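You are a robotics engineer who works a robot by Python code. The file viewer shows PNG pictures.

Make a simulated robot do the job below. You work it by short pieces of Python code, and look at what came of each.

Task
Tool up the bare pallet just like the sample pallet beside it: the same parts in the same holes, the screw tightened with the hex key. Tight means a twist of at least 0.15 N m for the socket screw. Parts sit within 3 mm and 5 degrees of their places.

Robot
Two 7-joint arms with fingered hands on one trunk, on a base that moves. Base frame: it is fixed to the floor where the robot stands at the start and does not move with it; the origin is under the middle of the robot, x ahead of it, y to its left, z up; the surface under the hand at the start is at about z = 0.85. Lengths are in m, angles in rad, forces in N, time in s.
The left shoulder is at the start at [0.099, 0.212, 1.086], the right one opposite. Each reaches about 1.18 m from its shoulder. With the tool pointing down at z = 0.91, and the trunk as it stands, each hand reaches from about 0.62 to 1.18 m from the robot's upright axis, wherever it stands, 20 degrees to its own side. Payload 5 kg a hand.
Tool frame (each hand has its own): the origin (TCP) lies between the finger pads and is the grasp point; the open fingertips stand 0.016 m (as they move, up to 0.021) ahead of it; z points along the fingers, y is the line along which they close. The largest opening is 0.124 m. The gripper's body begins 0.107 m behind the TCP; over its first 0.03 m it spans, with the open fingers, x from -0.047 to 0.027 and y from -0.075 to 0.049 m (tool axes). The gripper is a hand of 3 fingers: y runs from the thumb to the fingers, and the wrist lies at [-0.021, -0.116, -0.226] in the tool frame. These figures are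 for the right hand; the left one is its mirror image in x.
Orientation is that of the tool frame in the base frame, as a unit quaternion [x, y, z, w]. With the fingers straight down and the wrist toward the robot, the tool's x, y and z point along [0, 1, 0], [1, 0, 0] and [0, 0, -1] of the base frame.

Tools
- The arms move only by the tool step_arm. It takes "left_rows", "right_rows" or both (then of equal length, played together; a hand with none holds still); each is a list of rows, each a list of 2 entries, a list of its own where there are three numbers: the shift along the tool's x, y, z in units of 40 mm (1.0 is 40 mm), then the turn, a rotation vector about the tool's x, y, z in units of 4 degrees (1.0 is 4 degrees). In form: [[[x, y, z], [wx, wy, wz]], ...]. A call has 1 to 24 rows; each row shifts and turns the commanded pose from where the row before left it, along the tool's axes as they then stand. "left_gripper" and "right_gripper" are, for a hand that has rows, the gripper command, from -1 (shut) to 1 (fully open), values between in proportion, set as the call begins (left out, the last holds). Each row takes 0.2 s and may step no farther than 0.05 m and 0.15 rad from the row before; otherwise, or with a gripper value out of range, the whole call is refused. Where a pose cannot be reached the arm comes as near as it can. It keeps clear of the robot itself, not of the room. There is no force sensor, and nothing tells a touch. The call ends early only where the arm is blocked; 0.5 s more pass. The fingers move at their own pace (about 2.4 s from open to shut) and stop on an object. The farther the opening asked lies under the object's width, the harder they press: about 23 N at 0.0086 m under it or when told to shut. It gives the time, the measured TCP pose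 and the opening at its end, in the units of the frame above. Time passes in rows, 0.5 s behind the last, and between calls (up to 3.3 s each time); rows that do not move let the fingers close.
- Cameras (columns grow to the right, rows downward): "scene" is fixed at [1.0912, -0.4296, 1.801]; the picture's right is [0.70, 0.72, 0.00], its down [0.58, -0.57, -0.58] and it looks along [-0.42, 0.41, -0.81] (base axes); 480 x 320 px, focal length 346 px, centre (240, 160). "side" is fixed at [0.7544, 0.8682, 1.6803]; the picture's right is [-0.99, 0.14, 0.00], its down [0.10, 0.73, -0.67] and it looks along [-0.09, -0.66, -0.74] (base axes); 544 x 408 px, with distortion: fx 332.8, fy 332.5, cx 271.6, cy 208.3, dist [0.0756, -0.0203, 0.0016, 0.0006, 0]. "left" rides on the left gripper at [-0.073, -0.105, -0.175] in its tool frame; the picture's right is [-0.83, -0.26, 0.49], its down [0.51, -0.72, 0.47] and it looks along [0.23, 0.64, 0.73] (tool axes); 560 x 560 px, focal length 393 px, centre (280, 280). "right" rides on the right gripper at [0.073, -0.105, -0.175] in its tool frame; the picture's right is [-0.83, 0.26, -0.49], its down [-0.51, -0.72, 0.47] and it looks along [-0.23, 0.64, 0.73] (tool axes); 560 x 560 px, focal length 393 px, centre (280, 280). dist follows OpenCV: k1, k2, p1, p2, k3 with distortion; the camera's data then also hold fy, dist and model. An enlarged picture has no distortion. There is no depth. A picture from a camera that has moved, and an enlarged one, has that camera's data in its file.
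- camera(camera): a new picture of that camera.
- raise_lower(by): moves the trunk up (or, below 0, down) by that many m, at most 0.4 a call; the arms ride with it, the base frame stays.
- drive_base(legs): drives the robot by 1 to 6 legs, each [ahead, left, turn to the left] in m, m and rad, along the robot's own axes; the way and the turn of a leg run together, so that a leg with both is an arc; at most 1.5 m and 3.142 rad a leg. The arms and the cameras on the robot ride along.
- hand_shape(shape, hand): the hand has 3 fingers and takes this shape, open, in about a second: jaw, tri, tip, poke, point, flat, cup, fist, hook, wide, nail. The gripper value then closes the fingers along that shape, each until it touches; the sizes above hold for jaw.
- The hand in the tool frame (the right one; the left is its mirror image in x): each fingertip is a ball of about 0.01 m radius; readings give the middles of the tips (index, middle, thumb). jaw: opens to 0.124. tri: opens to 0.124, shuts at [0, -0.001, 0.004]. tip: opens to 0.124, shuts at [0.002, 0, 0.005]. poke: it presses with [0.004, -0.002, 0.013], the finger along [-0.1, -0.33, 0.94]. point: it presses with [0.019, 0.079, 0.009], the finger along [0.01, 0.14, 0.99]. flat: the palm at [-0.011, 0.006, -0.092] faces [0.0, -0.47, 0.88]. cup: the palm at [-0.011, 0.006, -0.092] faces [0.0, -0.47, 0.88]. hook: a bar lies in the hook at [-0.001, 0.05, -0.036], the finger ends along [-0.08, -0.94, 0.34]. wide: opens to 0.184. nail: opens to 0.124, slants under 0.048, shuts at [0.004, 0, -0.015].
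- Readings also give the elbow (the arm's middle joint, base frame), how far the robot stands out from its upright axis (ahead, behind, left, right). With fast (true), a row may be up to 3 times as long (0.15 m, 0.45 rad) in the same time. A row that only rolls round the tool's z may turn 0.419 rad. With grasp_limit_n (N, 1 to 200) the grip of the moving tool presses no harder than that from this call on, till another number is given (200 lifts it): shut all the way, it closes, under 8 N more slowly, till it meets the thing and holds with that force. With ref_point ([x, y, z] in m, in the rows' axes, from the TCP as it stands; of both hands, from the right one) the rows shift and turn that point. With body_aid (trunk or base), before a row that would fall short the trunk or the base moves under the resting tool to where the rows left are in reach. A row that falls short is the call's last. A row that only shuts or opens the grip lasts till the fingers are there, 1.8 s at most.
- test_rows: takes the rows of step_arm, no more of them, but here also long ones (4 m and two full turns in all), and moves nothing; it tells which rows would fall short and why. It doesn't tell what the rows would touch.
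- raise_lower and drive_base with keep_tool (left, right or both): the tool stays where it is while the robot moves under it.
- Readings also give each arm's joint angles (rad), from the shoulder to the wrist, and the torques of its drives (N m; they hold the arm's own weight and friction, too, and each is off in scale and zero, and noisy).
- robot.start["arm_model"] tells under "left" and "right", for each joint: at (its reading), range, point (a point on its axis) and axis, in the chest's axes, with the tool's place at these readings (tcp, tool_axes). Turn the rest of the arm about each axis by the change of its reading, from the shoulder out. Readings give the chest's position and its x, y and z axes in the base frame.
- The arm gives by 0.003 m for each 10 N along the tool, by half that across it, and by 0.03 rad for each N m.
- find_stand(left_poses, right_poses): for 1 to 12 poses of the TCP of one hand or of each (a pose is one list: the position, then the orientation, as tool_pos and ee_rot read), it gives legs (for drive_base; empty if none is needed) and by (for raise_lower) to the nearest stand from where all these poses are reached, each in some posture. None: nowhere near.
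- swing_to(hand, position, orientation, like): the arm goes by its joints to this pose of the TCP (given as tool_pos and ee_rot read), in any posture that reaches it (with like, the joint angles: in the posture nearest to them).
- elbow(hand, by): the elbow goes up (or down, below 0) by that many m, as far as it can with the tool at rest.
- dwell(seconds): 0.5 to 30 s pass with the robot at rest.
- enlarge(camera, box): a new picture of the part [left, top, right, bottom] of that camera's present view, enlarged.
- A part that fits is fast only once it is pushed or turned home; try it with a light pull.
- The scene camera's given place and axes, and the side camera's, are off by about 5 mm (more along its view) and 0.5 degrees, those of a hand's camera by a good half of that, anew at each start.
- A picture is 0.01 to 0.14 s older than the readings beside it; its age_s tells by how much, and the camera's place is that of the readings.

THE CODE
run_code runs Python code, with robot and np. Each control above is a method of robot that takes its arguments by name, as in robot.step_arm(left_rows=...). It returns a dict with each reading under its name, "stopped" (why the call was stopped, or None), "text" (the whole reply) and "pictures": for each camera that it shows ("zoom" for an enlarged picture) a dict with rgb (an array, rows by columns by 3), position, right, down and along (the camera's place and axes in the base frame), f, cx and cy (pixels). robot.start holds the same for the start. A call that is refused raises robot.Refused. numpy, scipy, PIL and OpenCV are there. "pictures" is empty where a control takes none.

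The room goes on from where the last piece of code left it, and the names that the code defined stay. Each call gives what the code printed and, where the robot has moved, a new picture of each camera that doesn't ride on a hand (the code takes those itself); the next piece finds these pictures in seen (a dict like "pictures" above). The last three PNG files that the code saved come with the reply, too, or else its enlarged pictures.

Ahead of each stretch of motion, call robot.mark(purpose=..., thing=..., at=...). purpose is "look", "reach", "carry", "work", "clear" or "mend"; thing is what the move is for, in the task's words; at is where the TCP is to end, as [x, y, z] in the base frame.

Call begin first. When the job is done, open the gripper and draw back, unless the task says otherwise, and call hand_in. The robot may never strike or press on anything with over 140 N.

Request:
begin()

```text
The code runs in /workdir/runs/start0.
time_s: 0.0
left_tool_pos: [0.6197, 0.3333, 1.1482]
left_ee_rot: [0.707, 0.707, 0.001, 0.0]
left_grip_width: 0.1236
left_shape: jaw
left_fingertips: [[-0.0102, 0.0707, 0.0046], [0.0163, 0.0709, 0.0044], [0.0001, -0.0714, 0.002]]
left_joint angles: [1.915, 1.019, -0.445, 2.112, 1.307, -2.011, 0.771]
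left_joint torques: [25.9, 7.4, 10.99, -4.93, -0.86, 0.91, 0.48]
left_elbow: [0.3596, 0.6081, 1.0424]
right_tool_pos: [0.6871, -0.2338, 1.1011]
right_ee_rot: [0.707, 0.707, 0.001, 0.0]
right_grip_width: 0.1234
right_shape: jaw
right_fingertips: [[0.0083, 0.0709, 0.0037], [-0.0158, 0.0723, 0.005], [0.0011, -0.0719, 0.0017]]
right_joint angles: [1.997, 0.878, -0.719, 2.073, -1.969, 1.909, -2.239]
right_joint torques: [34.94, 3.81, 15.05, -2.6, -0.88, -0.84, 0.34]
right_elbow: [0.4222, -0.5656, 1.0436]
trunk travel left (down, up): [-0.275, 0.288]
robot x, y, heading: [-0.0008, -0.0021, 0.0]
stands out: [0.782, 0.297, 0.708, 0.66]
chest position: [0.0827, -0.0004, 1.0987]
chest axes: [[0.8074, 0.0, -0.59], [0.0, 1.0, 0.0], [0.59, 0.0, 0.8074]]
at 0 s; pictures: scene, side
```

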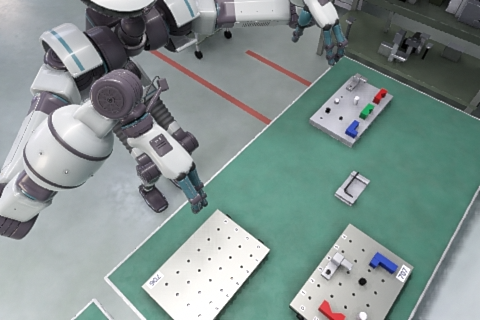

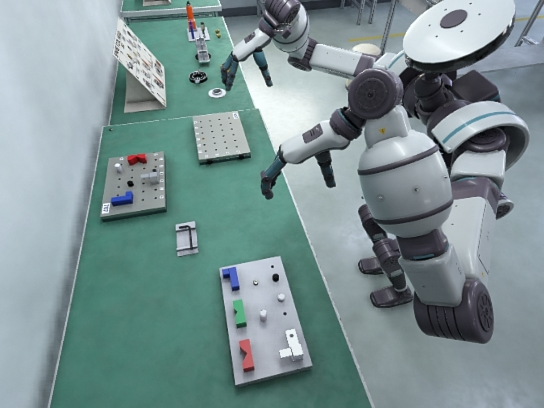

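```python
from PIL import Image
import pickle
print(robot.start.keys())
for k,v in robot.start['pictures'].items():
    print(k,{a:(b if a!='rgb' else b.shape) for a,b in v.items()})
print(robot.start['arm_model'])
def save(p,name,scale=1):
    im=Image.fromarray(np.asarray(p['rgb']).astype('uint8'))
    if scale!=1: im=im.resize((int(im.width*scale),int(im.height*scale)),Image.LANCZOS)
    im.save(name)
Z={}
for n,(c,b) in dict(s_sample=('scene',[285,215,425,320]),s_tray=('scene',[300,65,405,155]),d_sample=('side',[90,140,180,230])).items():
    r=robot.enlarge(camera=c,box=b)
    p=r['pictures']['zoom']; Z[n]=p
    print(n,{a:(b if a!='rgb' else b.shape) for a,b in p.items()})
    save(p,n+'.png')
```

```text
dict_keys(['stopped', 'text', 'time_s', 'left_tool_pos', 'left_ee_rot', 'left_grip_width', 'left_shape', 'left_fingertips', 'left_joint angles', 'left_joint torques', 'left_elbow', 'right_tool_pos', 'right_ee_rot', 'right_grip_width', 'right_shape', 'right_fingertips', 'right_joint angles', 'right_joint torques', 'right_elbow', 'trunk travel left (down, up)', 'robot x, y, heading', 'stands out', 'chest position', 'chest axes', 'pictures', 'arm_model'])
scene {'position': array([ 1.0912, -0.4296,  1.801 ]), 'right': array([0.6982, 0.7159, 0.    ]), 'down': array([ 0.5825, -0.5682, -0.5813]), 'along': array([-0.4161,  0.4059, -0.8137]), 'f': 345.6, 'cx': 240.0, 'cy': 160.0, 'age_s': 0.018, 'rgb': (320, 480, 3)}
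right {'position': array([ 0.5806, -0.1608,  1.2762]), 'right': array([ 0.2617, -0.8291,  0.4941]), 'down': array([-0.7203, -0.5085, -0.4719]), 'along': array([ 0.6424, -0.2324, -0.7303]), 'f': 393.2, 'cx': 280.0, 'cy': 280.0, 'age_s': 0.04, 'rgb': (560, 560, 3)}
left {'position': array([0.5144, 0.2592, 1.3227]), 'right': array([-0.2606, -0.8306, -0.4922]), 'down': array([-0.7218,  0.5061, -0.472 ]), 'along': array([ 0.6411,  0.2323, -0.7314]), 'f': 393.2, 'cx': 280.0, 'cy': 280.0, 'age_s': 0.029, 'rgb': (560, 560, 3)}
side {'position': array([0.7544, 0.8682, 1.6803]), 'right': array([-0.9907,  0.1364,  0.    ]), 'down': array([ 0.1011,  0.7344, -0.6711]), 'along': array([-0.0915, -0.6648, -0.7414]), 'f': 332.8, 'cx': 271.6, 'cy': 208.3, 'fy': 332.5, 'dist': array([ 0.0756, -0.0203,  0.0016,  0.0006,  0.    ]), 'model': 'radial', 'age_s': 0.038, 'rgb': (408, 544, 3)}
{'left': {'at': [1.91515, 1.01945, -0.44471, 2.11115, 1.3076, -2.00992, 0.77213], 'range': [[-1.15192, 2.96706], [-0.40143, 2.56563], [-2.56563, 2.56563], [0.03491, 2.51327], [-2.86234, 2.86234], [-2.00713, 2.00713], [-3.00197, 3.00197]], 'point': [[0.02, 0.1279, 0.0], [0.02, 0.2117, 0.0], [0.0908, 0.334, 0.0254], [0.2573, 0.6112, 0.1196], [0.2423, 0.544, 0.2481], [0.1765, 0.3544, 0.4715], [0.2291, 0.3544, 0.4555]], 'axis': [[0.0, -1.0, 0.0], [-0.3376, 0.0, 0.9413], [-0.4931, -0.8518, -0.1768], [0.8691, -0.4729, -0.1453], [0.2192, 0.6314, -0.7438], [-0.2022, -0.7164, -0.6677], [-0.9571, 0.0001, 0.2897]], 'slides': [False, False, False, False, False, False, False], 'tcp': [0.403, 0.333, 0.3577], 'tool_axes': [[0.0, 1.0, -0.0001], [0.8074, 0.0, 0.59], [0.59, -0.0001, -0.8074]]}, 'right': {'at': [1.99735, 0.87703, -0.71995, 2.07397, -1.96943, 1.90956, -2.23978], 'range': [[-1.15192, 2.96706], [-0.40143, 2.56563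], [-2.56563, 2.56563], [0.03491, 2.51327], [-2.86234, 2.86234], [-2.00713, 2.00713], [-3.00197, 3.00197]], 'point': [[0.02, -0.128, 0.0], [0.02, -0.2117, 0.0], [0.1035, -0.3221, 0.038], [0.3039, -0.5644, 0.1587], [0.3037, -0.4767, 0.2752], [0.259, -0.2545, 0.4721], [0.3117, -0.2545, 0.4562]], 'axis': [[0.0, -1.0, 0.0], [0.4138, 0.0, -0.9104], [0.5821, -0.7689, 0.2646], [-0.7991, -0.4808, 0.361], [-0.149, 0.74, 0.6559], [-0.2266, 0.6201, -0.7511], [0.9573, -0.0002, -0.289]], 'slides': [False, False, False, False, False, False, False], 'tcp': [0.4856, -0.2332, 0.3585], 'tool_axes': [[0.0001, 1.0, -0.0003], [0.8069, 0.0001, 0.5906], [0.5906, -0.0003, -0.8069]]}}
s_sample {'position': array([ 1.0912, -0.4296,  1.801 ]), 'right': array([0.6982, 0.7159, 0.    ]), 'down': array([ 0.5825, -0.5682, -0.5813]), 'along': array([-0.4161,  0.4059, -0.8137]), 'f': 1053.2, 'cx': -110.5, 'cy': -167.6, 'age_s': 0.018, 'rgb': (320, 480, 3)}
s_tray {'position': array([ 1.0912, -0.4296,  1.801 ]), 'right': array([0.6982, 0.7159, 0.    ]), 'down': array([ 0.5825, -0.5682, -0.5813]), 'along': array([-0.4161,  0.4059, -0.8137]), 'f': 1228.8, 'cx': -160.0, 'cy': 337.8, 'age_s': 0.018, 'rgb': (320, 480, 3)}
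d_sample {'position': array([0.7544, 0.8682, 1.6803]), 'right': array([-0.9907,  0.1364,  0.    ]), 'down': array([ 0.1011,  0.7344, -0.6711]), 'along': array([-0.0915, -0.6648, -0.7414]), 'f': 1523.2, 'cx': 887.7, 'cy': 310.9, 'age_s': 0.038, 'rgb': (410, 544, 3)}
at 0 s; pictures: s_sample.png, s_tray.png, d_sample.png
```

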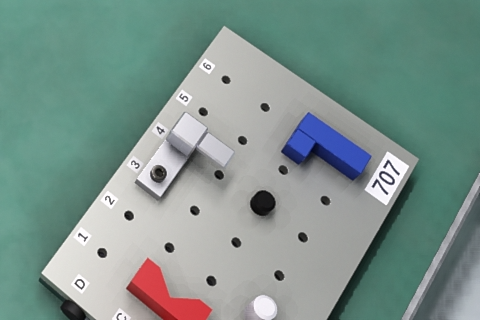

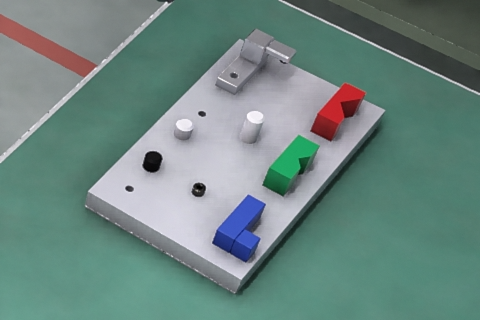

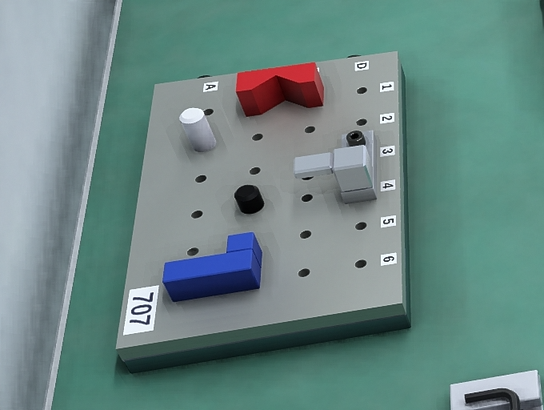

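```python
def zoom(n,c,b,scale=1):
    r=robot.enlarge(camera=c,box=b)
    p=r['pictures']['zoom']; Z[n]=p
    save(p,n+'.png',scale)
    print(n,p['f'],p['cx'],p['cy'],p['rgb'].shape)
    return p
zoom('d_tray','side',[205,250,325,390],2)
zoom('d_bare','side',[180,100,260,170],2)
zoom('s_bare','scene',[130,200,280,320],2)
```

```text
d_tray 999.7 291.7 -124.7 (410, 544, 3)
d_bare 1957.9 573.8 633.9 (410, 544, 3)
s_bare 921.6 333.3 -106.7 (320, 480, 3)
at 0 s; pictures: d_tray.png, d_bare.png, s_bare.png
```

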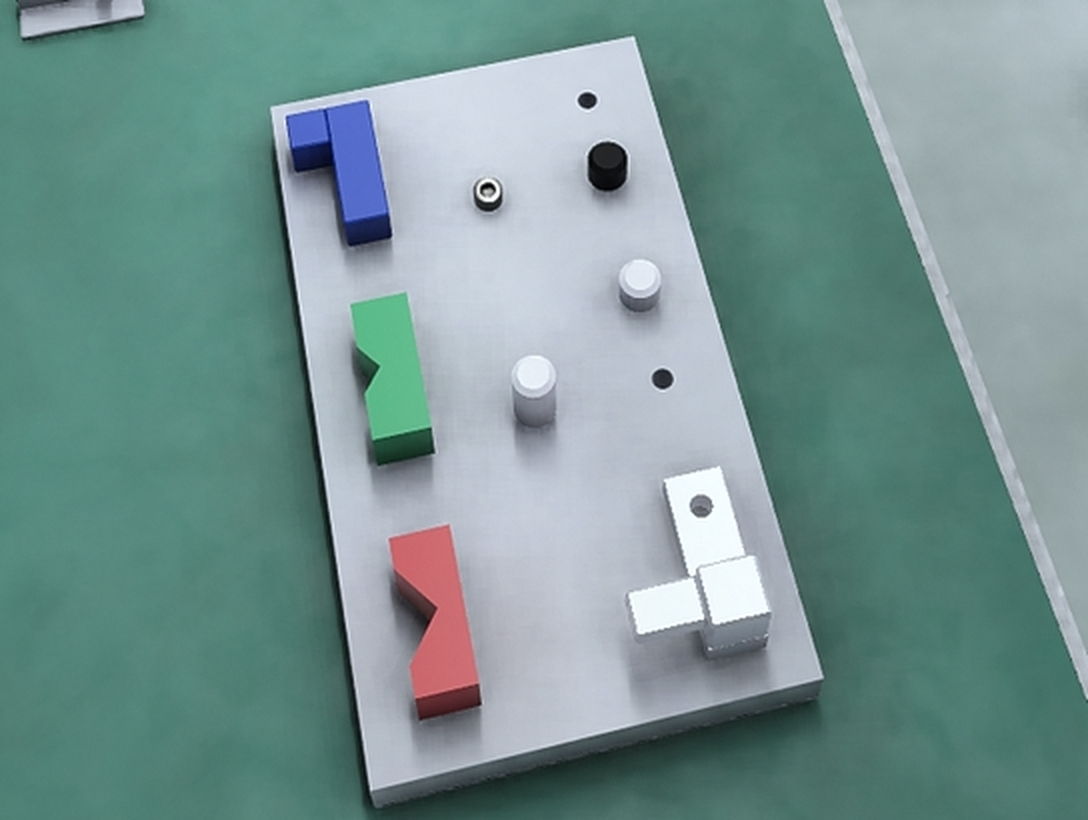

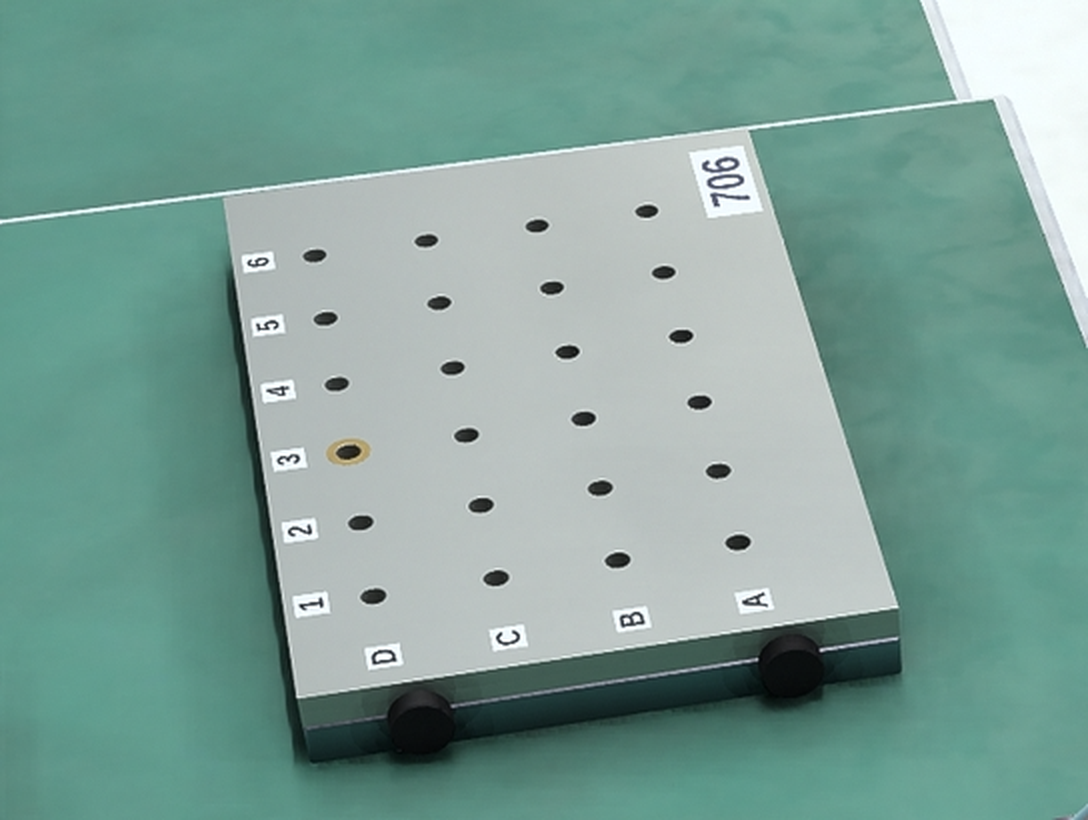

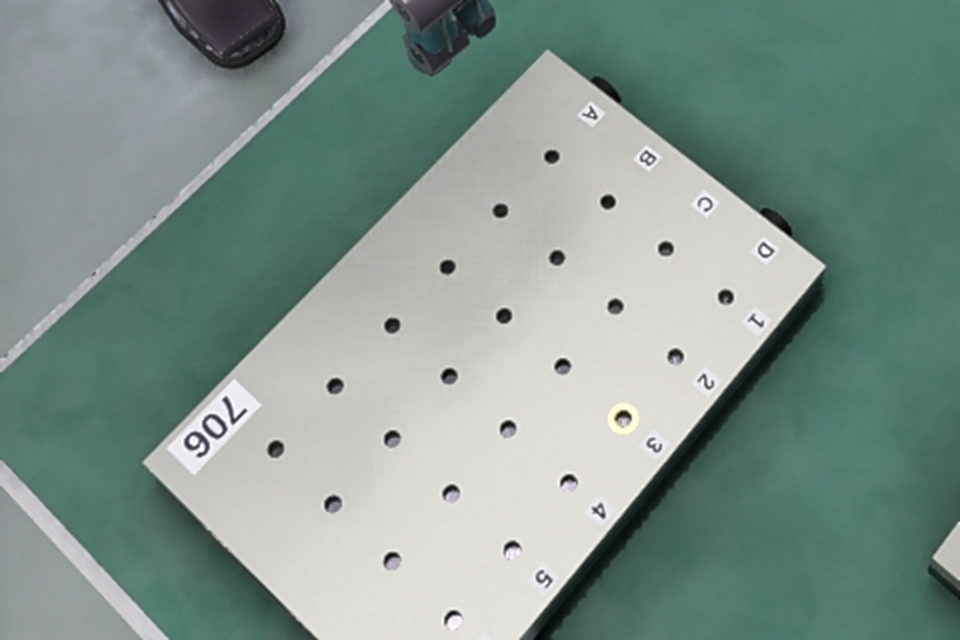

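```python
zoom('d_key','side',[160,212,215,262],1.5)
for c in ['left','right']:
    p=robot.camera(camera=c)['pictures'][c]; Z[c+'0']=p; save(p,c+'0.png',1.5)
```

```text
d_key 2731.0 958.0 -29.7 (410, 544, 3)
at 0 s; pictures: d_key.png, left0.png, right0.png
```

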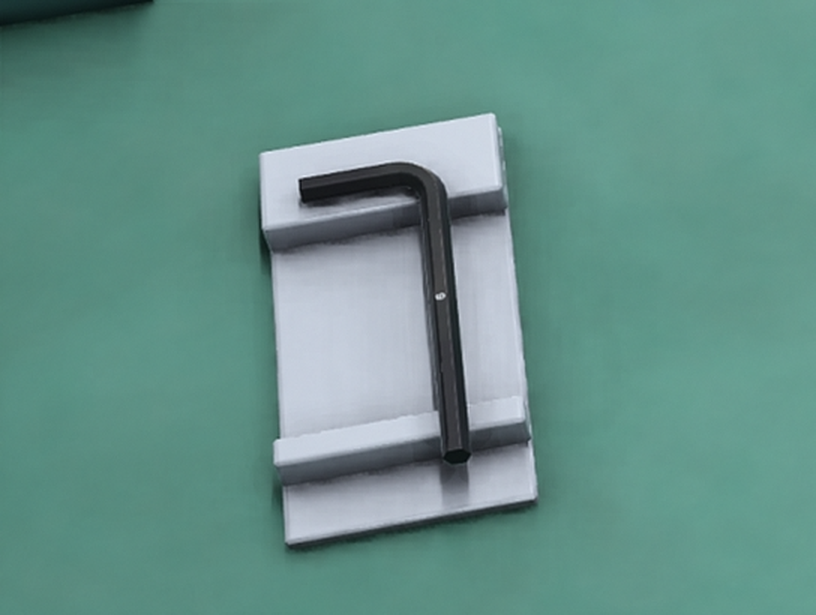

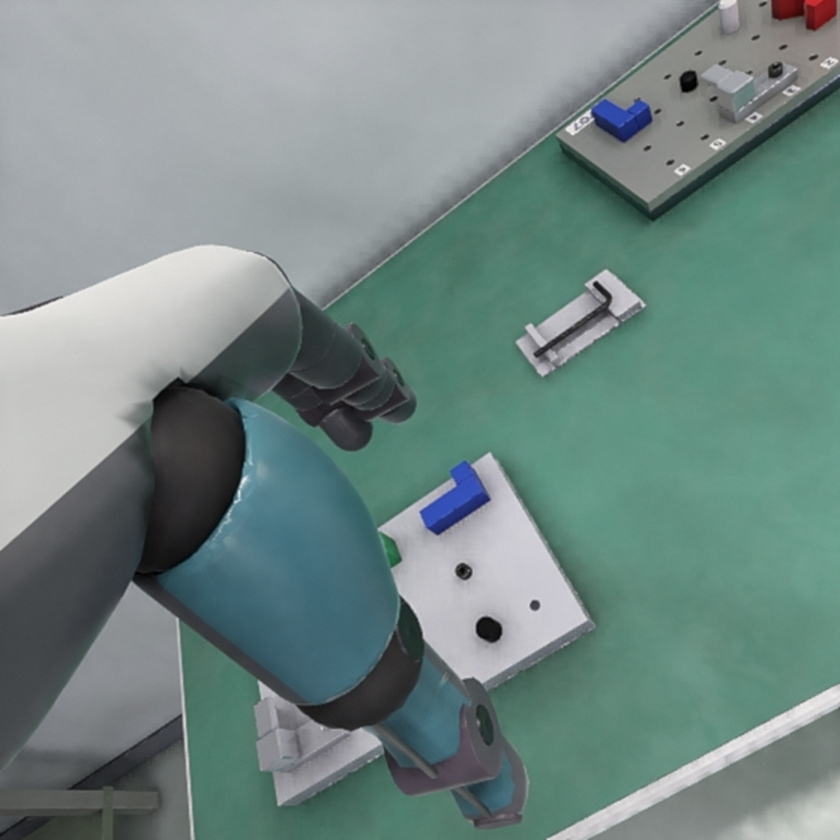

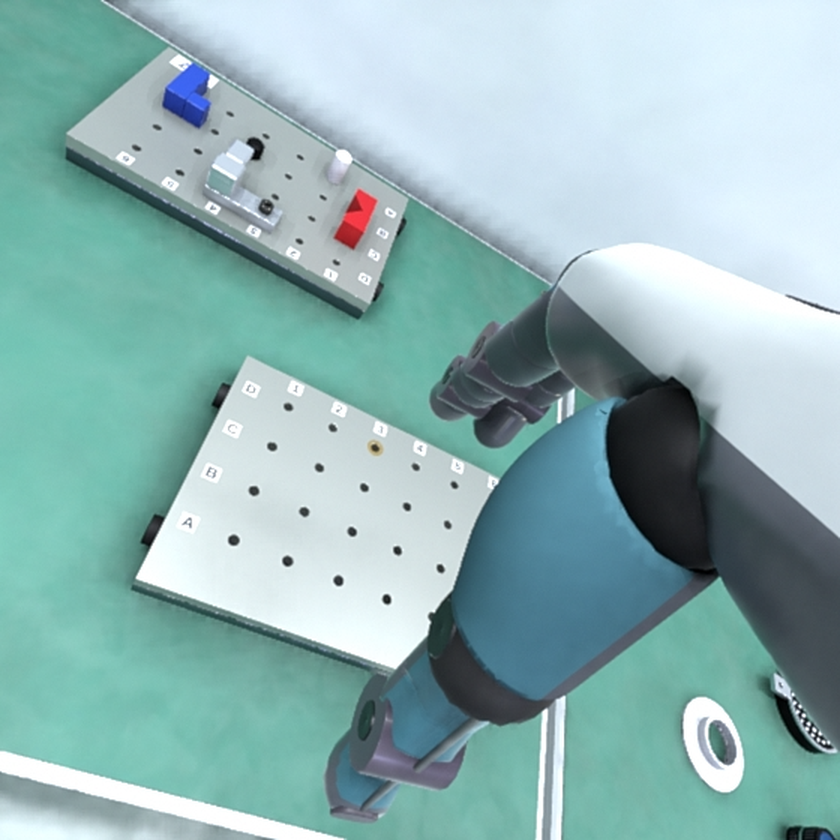

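```python
zoom('r_sample','right',[90,20,290,220],2)
zoom('d_sample2','side',[95,148,175,222],2)
zoom('l_sample','left',[360,0,560,150],2)
```

```text
r_sample 1101.1 532.0 728.0 (560, 560, 3)
d_sample2 1853.4 1022.0 333.7 (410, 544, 3)
l_sample 1101.1 -224.0 784.0 (560, 560, 3)
at 0 s; pictures: r_sample.png, d_sample2.png, l_sample.png
```

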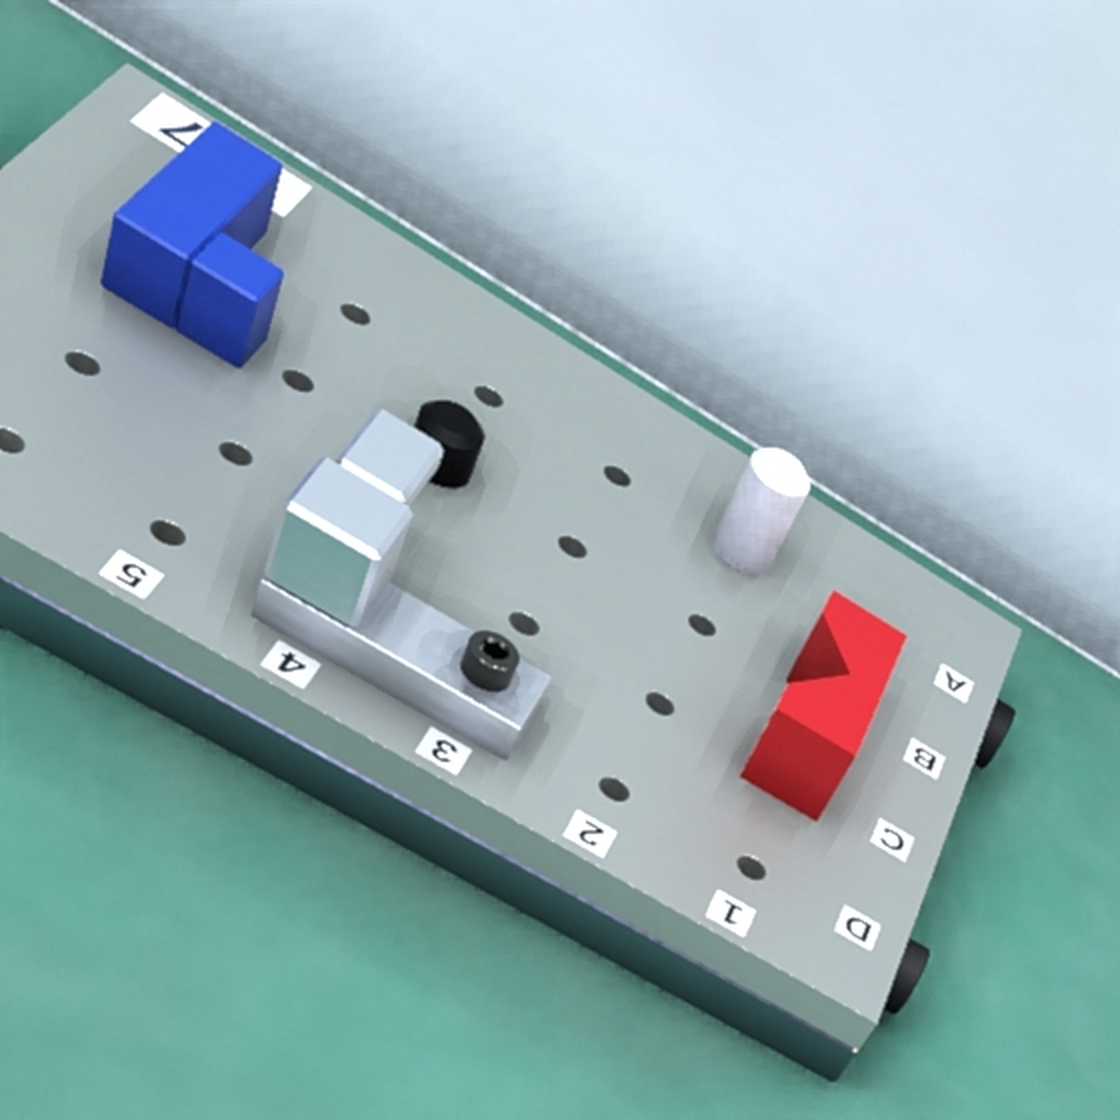

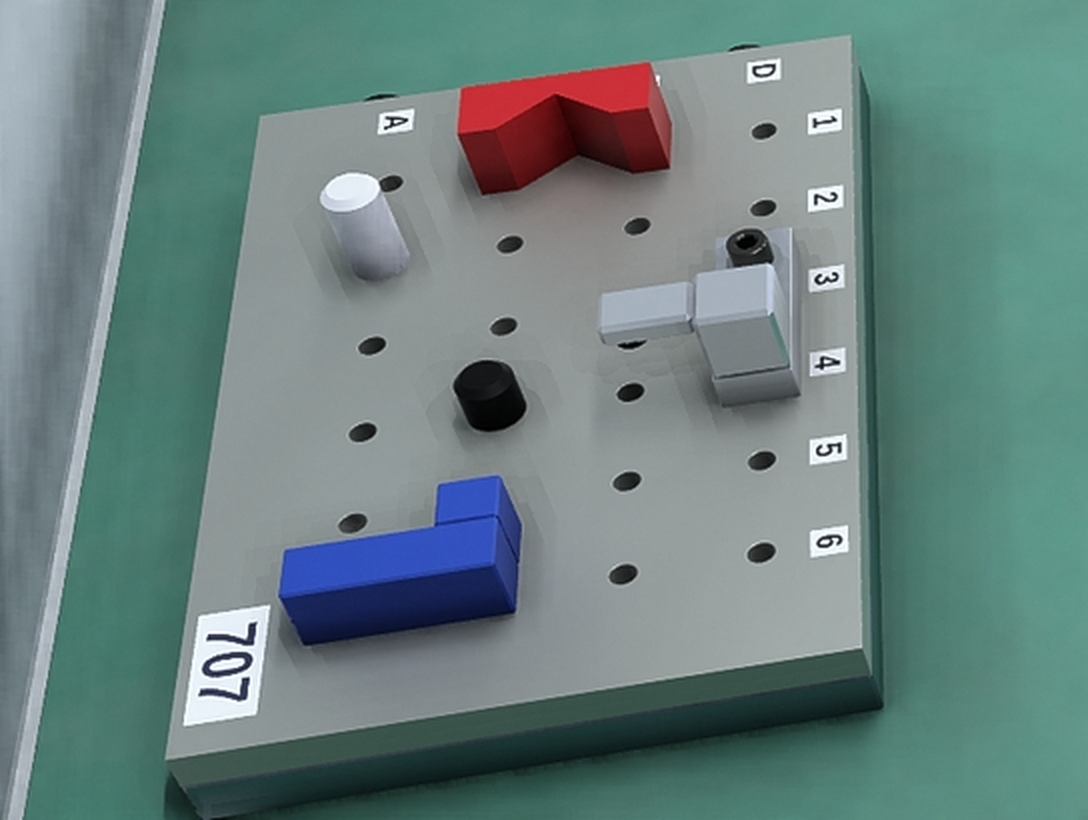

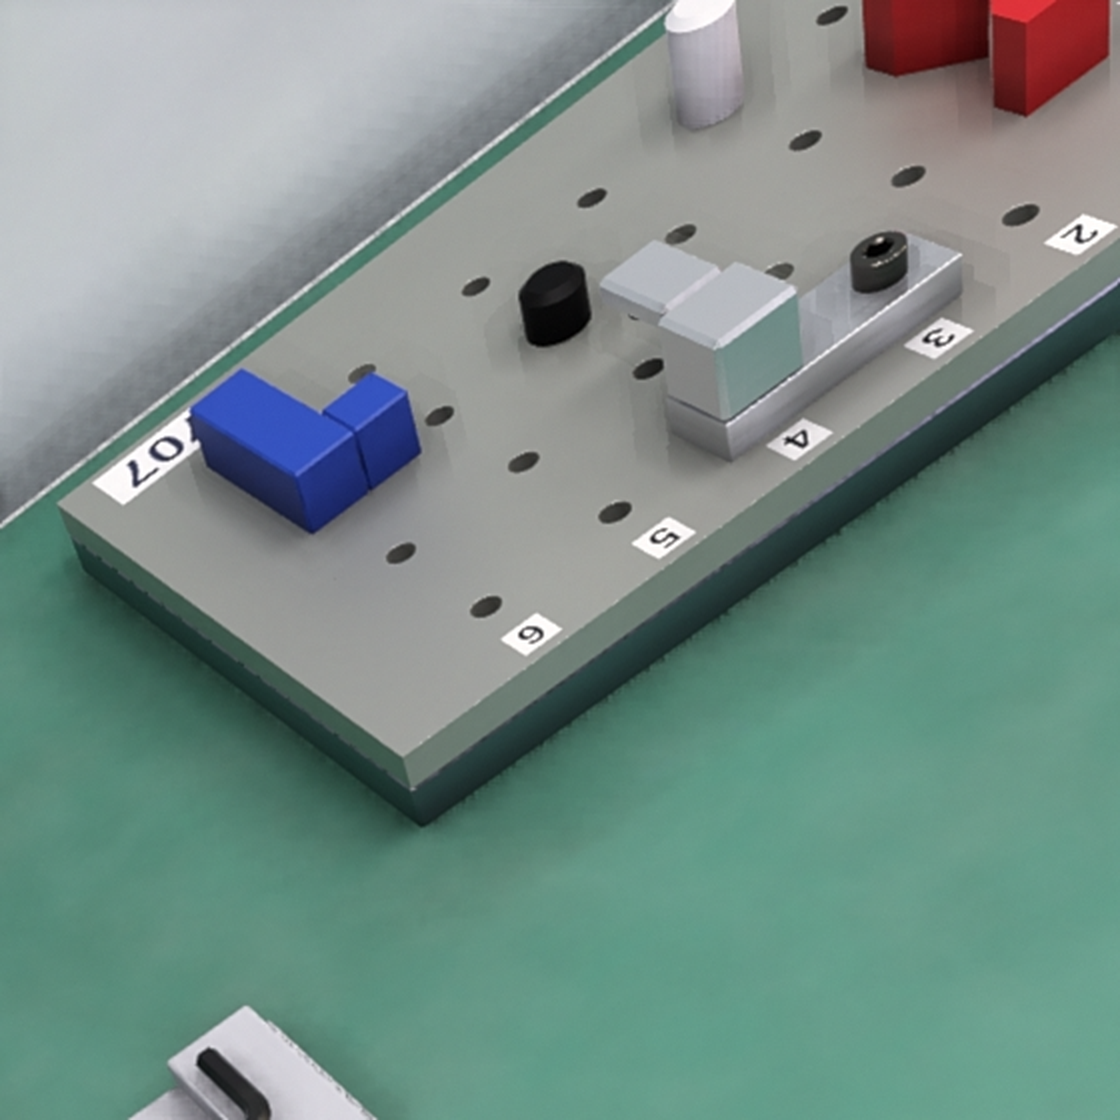

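```python
import cv2
from scipy.spatial.transform import Rotation as Rot
from scipy.optimize import least_squares
np.set_printoptions(precision=4,suppress=True,linewidth=160)
def camR(p):
    M=np.array([p['right'],p['down'],p['along']],float)
    U,_,V=np.linalg.svd(M); return U@V
def proj(p,X):
    X=np.atleast_2d(X); c=(X-p['position'])@camR(p).T
    return np.c_[p['f']*c[:,0]/c[:,2]+p['cx'],p['f']*c[:,1]/c[:,2]+p['cy']]
def ray(p,u,v):
    d=camR(p).T@np.array([(u-p['cx'])/p['f'],(v-p['cy'])/p['f'],1.]); return d/np.linalg.norm(d)
def onz(p,u,v,z):
    d=ray(p,u,v); return p['position']+d*(z-p['position'][2])/d[2]
def tri(obs):
    A=np.zeros((3,3));b=np.zeros(3)
    for p,u,v in obs:
        d=ray(p,u,v);M=np.eye(3)-np.outer(d,d);A+=M;b+=M@p['position']
    X=np.linalg.solve(A,b)
    res=[np.linalg.norm(np.cross(X-p['position'],ray(p,u,v))) for p,u,v in obs]
    return X,np.array(res)
for n,a,b in [('A1',(738,542),(552,157)),('D1',(373,596),(726,297)),('A6',(647,211),(276,449)),('D6',(314,256),(454,620))]:
    print(n,tri([(Z['d_bare'],a[0]/2,a[1]/2),(Z['s_bare'],b[0]/2,b[1]/2)]))
for n,a,b in [('D1',(764,131),(751,867)),('D5',(762,460),(168,532)),('A3',(372,345),(617,476)),('A5',(352,523),(355,314))]:
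    print(n,tri([(Z['d_sample2'],a[0]/2,a[1]/2),(Z['r_sample'],b[0]/2,b[1]/2)]))
for n,a,b in [('h1',(587,100),(129,188)),('h2',(662,378),(202,114)),('screw',(488,190),(199,187)),('tall',(534,373),(255,117)),('black',(607,157),(152,157)),('clamphole',(701,506),(234,75))]:
    print(n,tri([(Z['d_tray'],a[0]/2,a[1]/2),(Z['s_tray'],b[0],b[1])]))
zoom('r_bare','right',[80,230,340,460],2)
zoom('l_tray','left',[240,290,410,470],2)
zoom('s_key','scene',[325,165,380,210],2)
```

```text
A1 (array([ 0.749 , -0.1857,  0.8811]), array([0.0035, 0.0035]))
D1 (array([ 0.8686, -0.1739,  0.8812]), array([0.0033, 0.0033]))
A6 (array([ 0.7687, -0.3853,  0.8812]), array([0.0033, 0.0033]))
D6 (array([ 0.8886, -0.3735,  0.8811]), array([0.0032, 0.0032]))
D1 (array([ 1.0477, -0.148 ,  0.8807]), array([0.0006, 0.0006]))
D5 (array([1.0337, 0.0114, 0.8796]), array([0.0001, 0.0001]))
A3 (array([ 1.1604, -0.0574,  0.8805]), array([0.0002, 0.0002]))
A5 (array([1.1536, 0.0226, 0.8798]), array([0.0001, 0.0001]))
h1 (array([0.687, 0.369, 0.879]), array([0.0033, 0.0033]))
h2 (array([0.675 , 0.5084, 0.8791]), array([0.0038, 0.0038]))
screw (array([0.7381, 0.4138, 0.8863]), array([0.0035, 0.0035]))
tall (array([0.7291, 0.5127, 0.9093]), array([0.0037, 0.0037]))
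black (array([0.6831, 0.4079, 0.8924]), array([0.003, 0.003]))
clamphole (array([0.6695, 0.5687, 0.8918]), array([0.0037, 0.0037]))
r_bare 847.0 430.8 140.0 (560, 560, 3)
l_tray 1223.4 140.0 -31.1 (560, 560, 3)
s_key 2457.5 -560.0 -35.6 (320, 480, 3)
at 0 s; pictures: r_bare.png, l_tray.png, s_key.png
```

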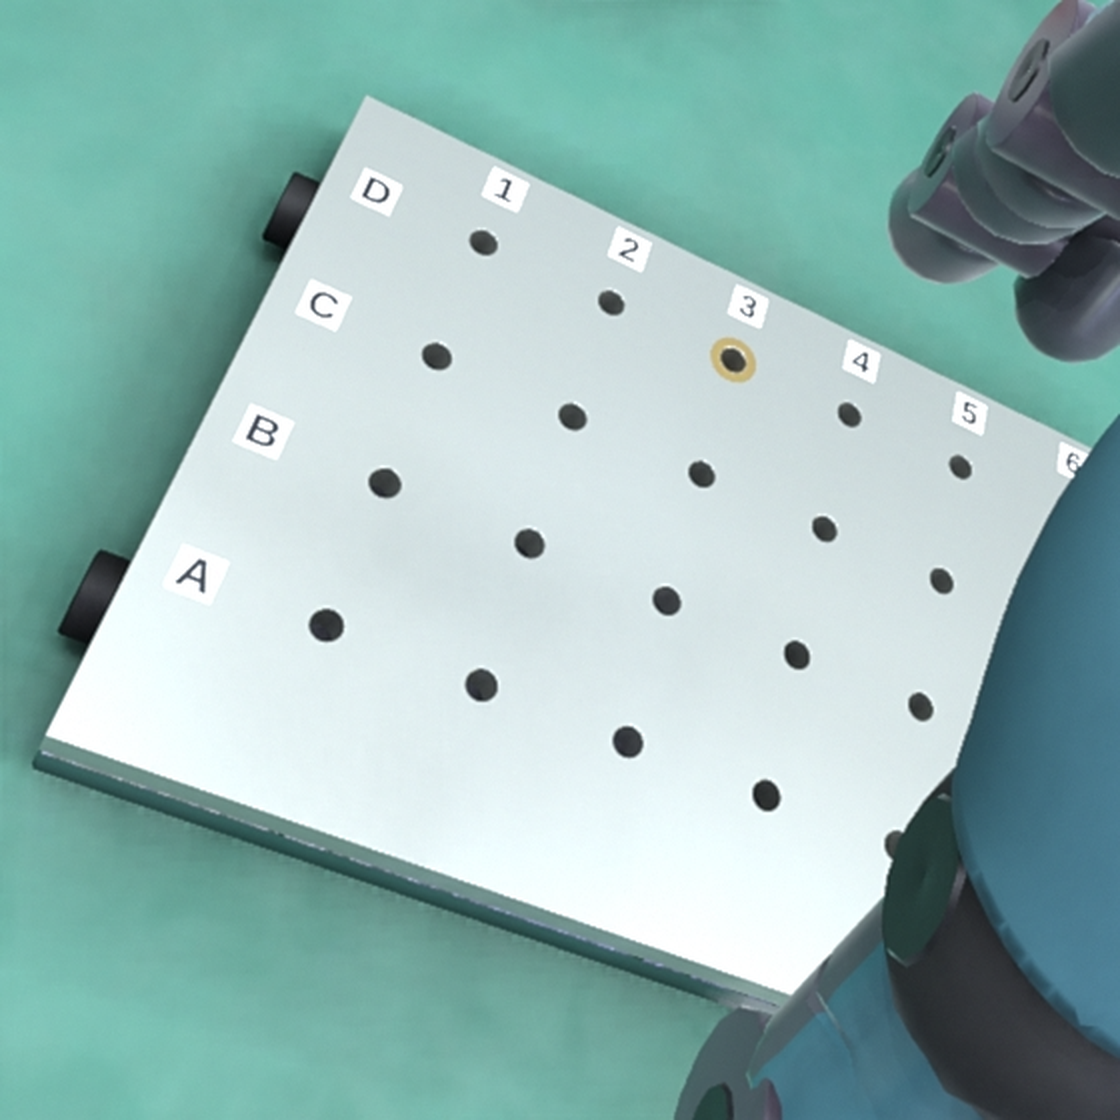

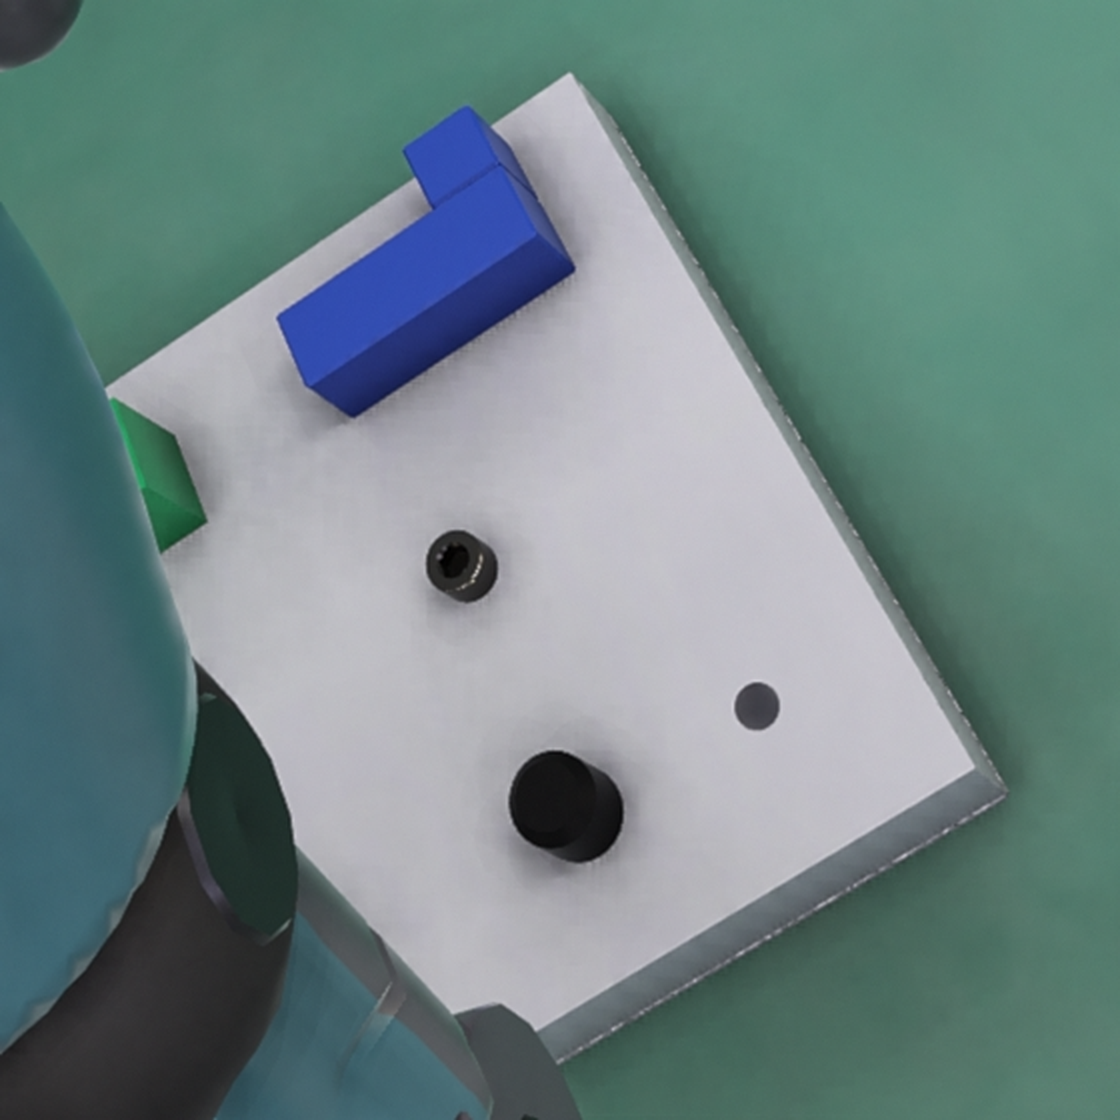

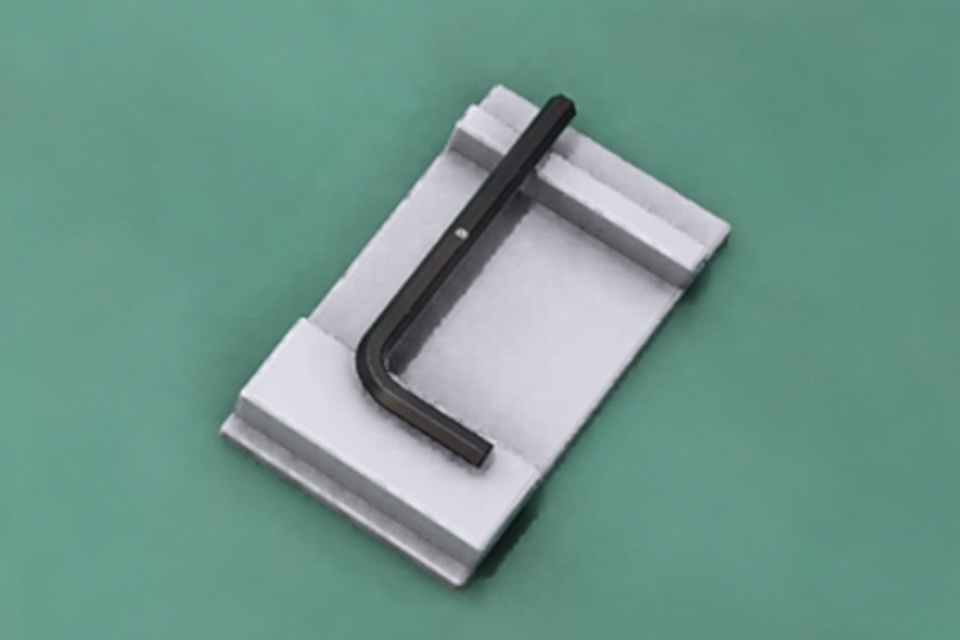

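```python
from scipy import ndimage as ndi
def hole_center(p,uv,rad):
    """subpixel centre (corner-origin coords) of a dark hole near uv; rad = expected radius px"""
    g=np.asarray(p['rgb']).astype(float).mean(2)
    H,W=g.shape; u,v=uv; R=int(rad*1.9+3)
    u0,v0=int(u)-R,int(v)-R
    if u0<0 or v0<0 or u0+2*R+1>W or v0+2*R+1>H: return None
    s=g[v0:v0+2*R+1,u0:u0+2*R+1]
    yy,xx=np.mgrid[0:2*R+1,0:2*R+1]
    rr=np.hypot(xx+u0+.5-u,yy+v0+.5-v)
    ring=s[(rr>R-2)&(rr<=R)]
    bg=np.median(ring)
    if np.percentile(np.abs(ring-bg),85)>0.12*bg: return None
    dk=np.percentile(s[rr<rad*1.3],10)
    if bg-dk<25: return None
    S=8
    big=cv2.resize(s,None,fx=S,fy=S,interpolation=cv2.INTER_CUBIC)
    m=(big<(bg+dk)/2)
    lab,n=ndi.label(m)
    if n==0: return None
    sizes=ndi.sum(m,lab,range(1,n+1)); k=np.argmax(sizes)+1
    mm=(lab==k).astype('uint8')
    if mm[0].any() or mm[-1].any() or mm[:,0].any() or mm[:,-1].any(): return None
    c=max(cv2.findContours(mm,cv2.RETR_EXTERNAL,cv2.CHAIN_APPROX_NONE)[0],key=len)
    if len(c)<10: return None
    (ex,ey),(a,b),ang=cv2.fitEllipse(c)
    fill=mm.sum()/(np.pi*a*b/4)
    hull=cv2.contourArea(cv2.convexHull(c))/max(cv2.contourArea(c),1)
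    if not(0.93<fill<1.1) or hull>1.06: return None
    return np.array([u0+(ex+.5)/S,v0+(ey+.5)/S]),max(a,b)/S/2
def grid(pose,col,row,pitch=0.04):
    # pose: x,y,z,yaw of A1; col dir = yaw ; row dir = yaw-90deg
    x,y,z,a=pose
    c=np.array([np.cos(a),np.sin(a),0]); r=np.array([np.sin(a),-np.cos(a),0])
    return np.array([x,y,z])+pitch*(col*c+row*r)
bare0=[0.749,-0.1857,0.881,np.arctan2(0.0118,0.1196)]
samp0=[1.0477+0.12*np.cos(.088),-0.148+0.12*np.sin(.088),0.8805,np.pi+0.088]
# per-picture homographies from hand-read seeds
seeds={
 'd_bare':('bare',{(0,0):(738,542),(3,0):(373,596),(0,5):(647,211),(3,5):(314,256)},2),
 's_bare':('bare',{(0,0):(552,157),(3,0):(726,297),(0,5):(276,449),(3,5):(454,620)},2),
 'r_bare':('bare',{(0,0):(326,625),(3,0):(483,242),(0,3):(766,795),(3,4):(960,466)},2),
 'd_sample2':('samp',{(3,0):(764,131),(3,5):(761,552),(0,2):(372,345),(0,4):(352,523),(2,1):(637,226)},2),
 'r_sample':('samp',{(3,0):(751,867),(3,4):(168,532),(0,2):(617,476),(0,4):(355,314)},2),
 'l_sample':('samp',{(3,1):(1020,214),(3,5):(486,606),(0,2):(592,197),(0,3):(476,286),(2,5):(401,553)},2),
 's_sample':('samp',{(3,0):(102,253),(3,5):(226,79),(0,2):(279,275),(0,4):(325,201)},1),
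}
OBS=[]
for n,(pl,sd,sc) in seeds.items():
    Hm,_=cv2.findHomography(np.array(list(sd.keys()),float),np.array(list(sd.values()),float)/sc)
    p=Z[n];cnt=0;ds=[]
    for c in range(4):
        for r in range(6):
            if pl=='bare' and (c,r)==(3,2) : continue
            if pl=='samp' and (c,r) in [(1,0),(2,0),(0,1),(1,3),(0,5),(1,5),(3,2),(3,3)]: continue
            q=Hm@[c,r,1];q=q[:2]/q[2]
            X=grid(bare0 if pl=='bare' else samp0,c,r)
            dep=(X-p['position'])@p['along']
            h=hole_center(p,q,0.0042*p['f']/dep)
            if h is not None and np.linalg.norm(h[0]-q)<2.5:
                OBS.append((n,pl,c,r,h[0]));cnt+=1;ds.append(2*h[1]*dep/p['f'])
    print(n,cnt,np.median(ds))
```

```text
d_bare 23 0.008126019293163568
s_bare 12 0.007755942528306798
r_bare 18 0.00799893897197403
d_sample2 12 0.008430401364308475
r_sample 10 0.008511770991775173
l_sample 10 0.009387799849645804
s_sample 13 0.0085983376223564
at 0 s; pictures: none, as the robot has not moved
```

```python
camof=lambda n:{'d':'side','s':'scene','l':'left','r':'right'}[n[0]]
CN=['side','scene','left','right']
def corr(p,d):
    """d: 3 shift + 3 rotvec in the camera's own axes"""
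    R=camR(p); q=dict(p)
    q['position']=p['position']+R.T@d[:3]
    R2=(R.T@Rot.from_rotvec(d[3:]).as_matrix()).T
    q['right'],q['down'],q['along']=R2
    return q
PT={ 'h1':[('d_tray',587/2,100/2),('s_tray',129.3,188.6),('l_tray',757/2,706/2)],
     'tc1':[('d_tray',634/2,37/2),('s_tray',88.5,192.5),('l_tray',974/2,769/2)],
     'tc2':[('d_tray',271/2,106/2),('l_tray',570/2,72/2)],
     'h2':[('d_tray',662/2,378.5/2),('s_tray',202.3,114.2)],
     'tc3':[('d_tray',371/2,792/2),('s_tray',385,109)],
}
def fit(x):
    out=[]
    D={c:x[6*i:6*i+6] for i,c in enumerate(CN)}
    b=x[24:28]; s=np.array([x[28],x[29],x[26],x[30]]); pitch=x[31]
    P={n:corr(Z[n],D[camof(n)]) for n in list(seeds)+['d_tray','s_tray','l_tray']}
    for n,pl,c,r,uv in OBS:
        out+=list((proj(P[n],grid(b if pl=='bare' else s,c,r,pitch))[0]-uv)/0.3)
    for i,(k,ob) in enumerate(PT.items()):
        X=np.array([x[33+2*i],x[34+2*i],x[32]])
        for n,u,v in ob: out+=list((proj(P[n],X)[0]-[u,v])/0.8)
    for c in CN:
        k=1 if c in('side','scene') else 0.55
        out+=list(D[c][:3]/(np.array([.003,.003,.005])*k))+list(D[c][3:]/(0.005*k))
    out.append((pitch-0.04)/0.0001)
    return np.array(out)
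x0=np.r_[np.zeros(24),bare0,samp0[0],samp0[1],samp0[3],0.04,0.879,np.array([onz(Z[ob[0][0]],ob[0][1],ob[0][2],0.879)[:2] for ob in PT.values()]).ravel()]
sol=least_squares(fit,x0,x_scale=0.001);x=sol.x
print('rms',np.sqrt(np.mean(sol.fun**2)))
cov=np.linalg.inv(sol.jac.T@sol.jac);sd=np.sqrt(np.diag(cov))
D={c:x[6*i:6*i+6].copy() for i,c in enumerate(CN)}
for i,c in enumerate(CN):print(c,D[c],sd[6*i:6*i+6])
bare=x[24:28].copy();samp=np.array([x[28],x[29],x[26],x[30]])
print('bare',bare,sd[24:28],np.degrees(bare[3]));print('samp',samp,'pitch',x[31],'trayz',x[32]);print(x[33:].reshape(-1,2))
print(sol.fun[2*len(OBS):])
C=lambda n:corr(Z[n],D[camof(n)])
```

```text
rms 0.3077321097402641
side [ 0.0021 -0.0021  0.0027 -0.0022 -0.0019 -0.0012] [0.0018 0.0016 0.0021 0.0006 0.0011 0.0012]
scene [ 0.0001  0.0013  0.0039  0.0012 -0.0071 -0.0002] [0.0019 0.0018 0.002  0.0014 0.0015 0.0015]
left [-0.0004 -0.0006 -0.0006  0.0015 -0.0009 -0.0015] [0.0012 0.0012 0.0016 0.0013 0.0013 0.0013]
right [-0.0005 -0.0004  0.0007 -0.0036 -0.004   0.0058] [0.0012 0.0012 0.0015 0.001  0.0011 0.0012]
bare [ 0.7462 -0.1887  0.8783  0.1016] [0.0014 0.0012 0.0016 0.0015] 5.822525896494925
samp [ 1.1673 -0.137   0.8783  3.2306] pitch 0.04007896807564136 trayz 0.8744753058258539
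[[0.6829 0.3646]
 [0.6558 0.3324]
 [0.8299 0.3481]
 [0.6701 0.5044]
 [0.8017 0.6482]]
[-0.0463  0.0682  0.1391  0.4054  0.0396  0.1386 -0.1767 -0.3239 -0.4464 -1.5886 -0.079  -0.3571 -0.3813  0.3103  0.2357  0.1627 -0.1746  0.0108 -0.1361
 -0.2103  0.4966  0.1734  0.2478  0.9116  0.7151 -0.6896  0.5339 -0.4362 -0.3871 -0.2467  0.0346  0.4177  0.7833  0.2305 -1.4187 -0.0312 -0.2632 -0.3389
 -0.2135  0.5359 -0.3216 -0.5285 -0.3144 -0.2192  0.254  -1.3108 -1.4602  2.0989  0.7897]
at 0 s; pictures: none, as the robot has not moved
```

```python
zoom('d_t1','side',[215,255,295,310],2)
zoom('d_t2','side',[228,318,308,378],2)
zoom('s_t1','scene',[330,70,400,120],2)
```

```text
d_t1 2271.0 384.8 -298.6 (410, 544, 3)
d_t2 2284.8 296.4 -739.7 (410, 544, 3)
s_t1 2211.8 -560.0 576.0 (320, 480, 3)
at 0 s; pictures: d_t1.png, d_t2.png, s_t1.png
```

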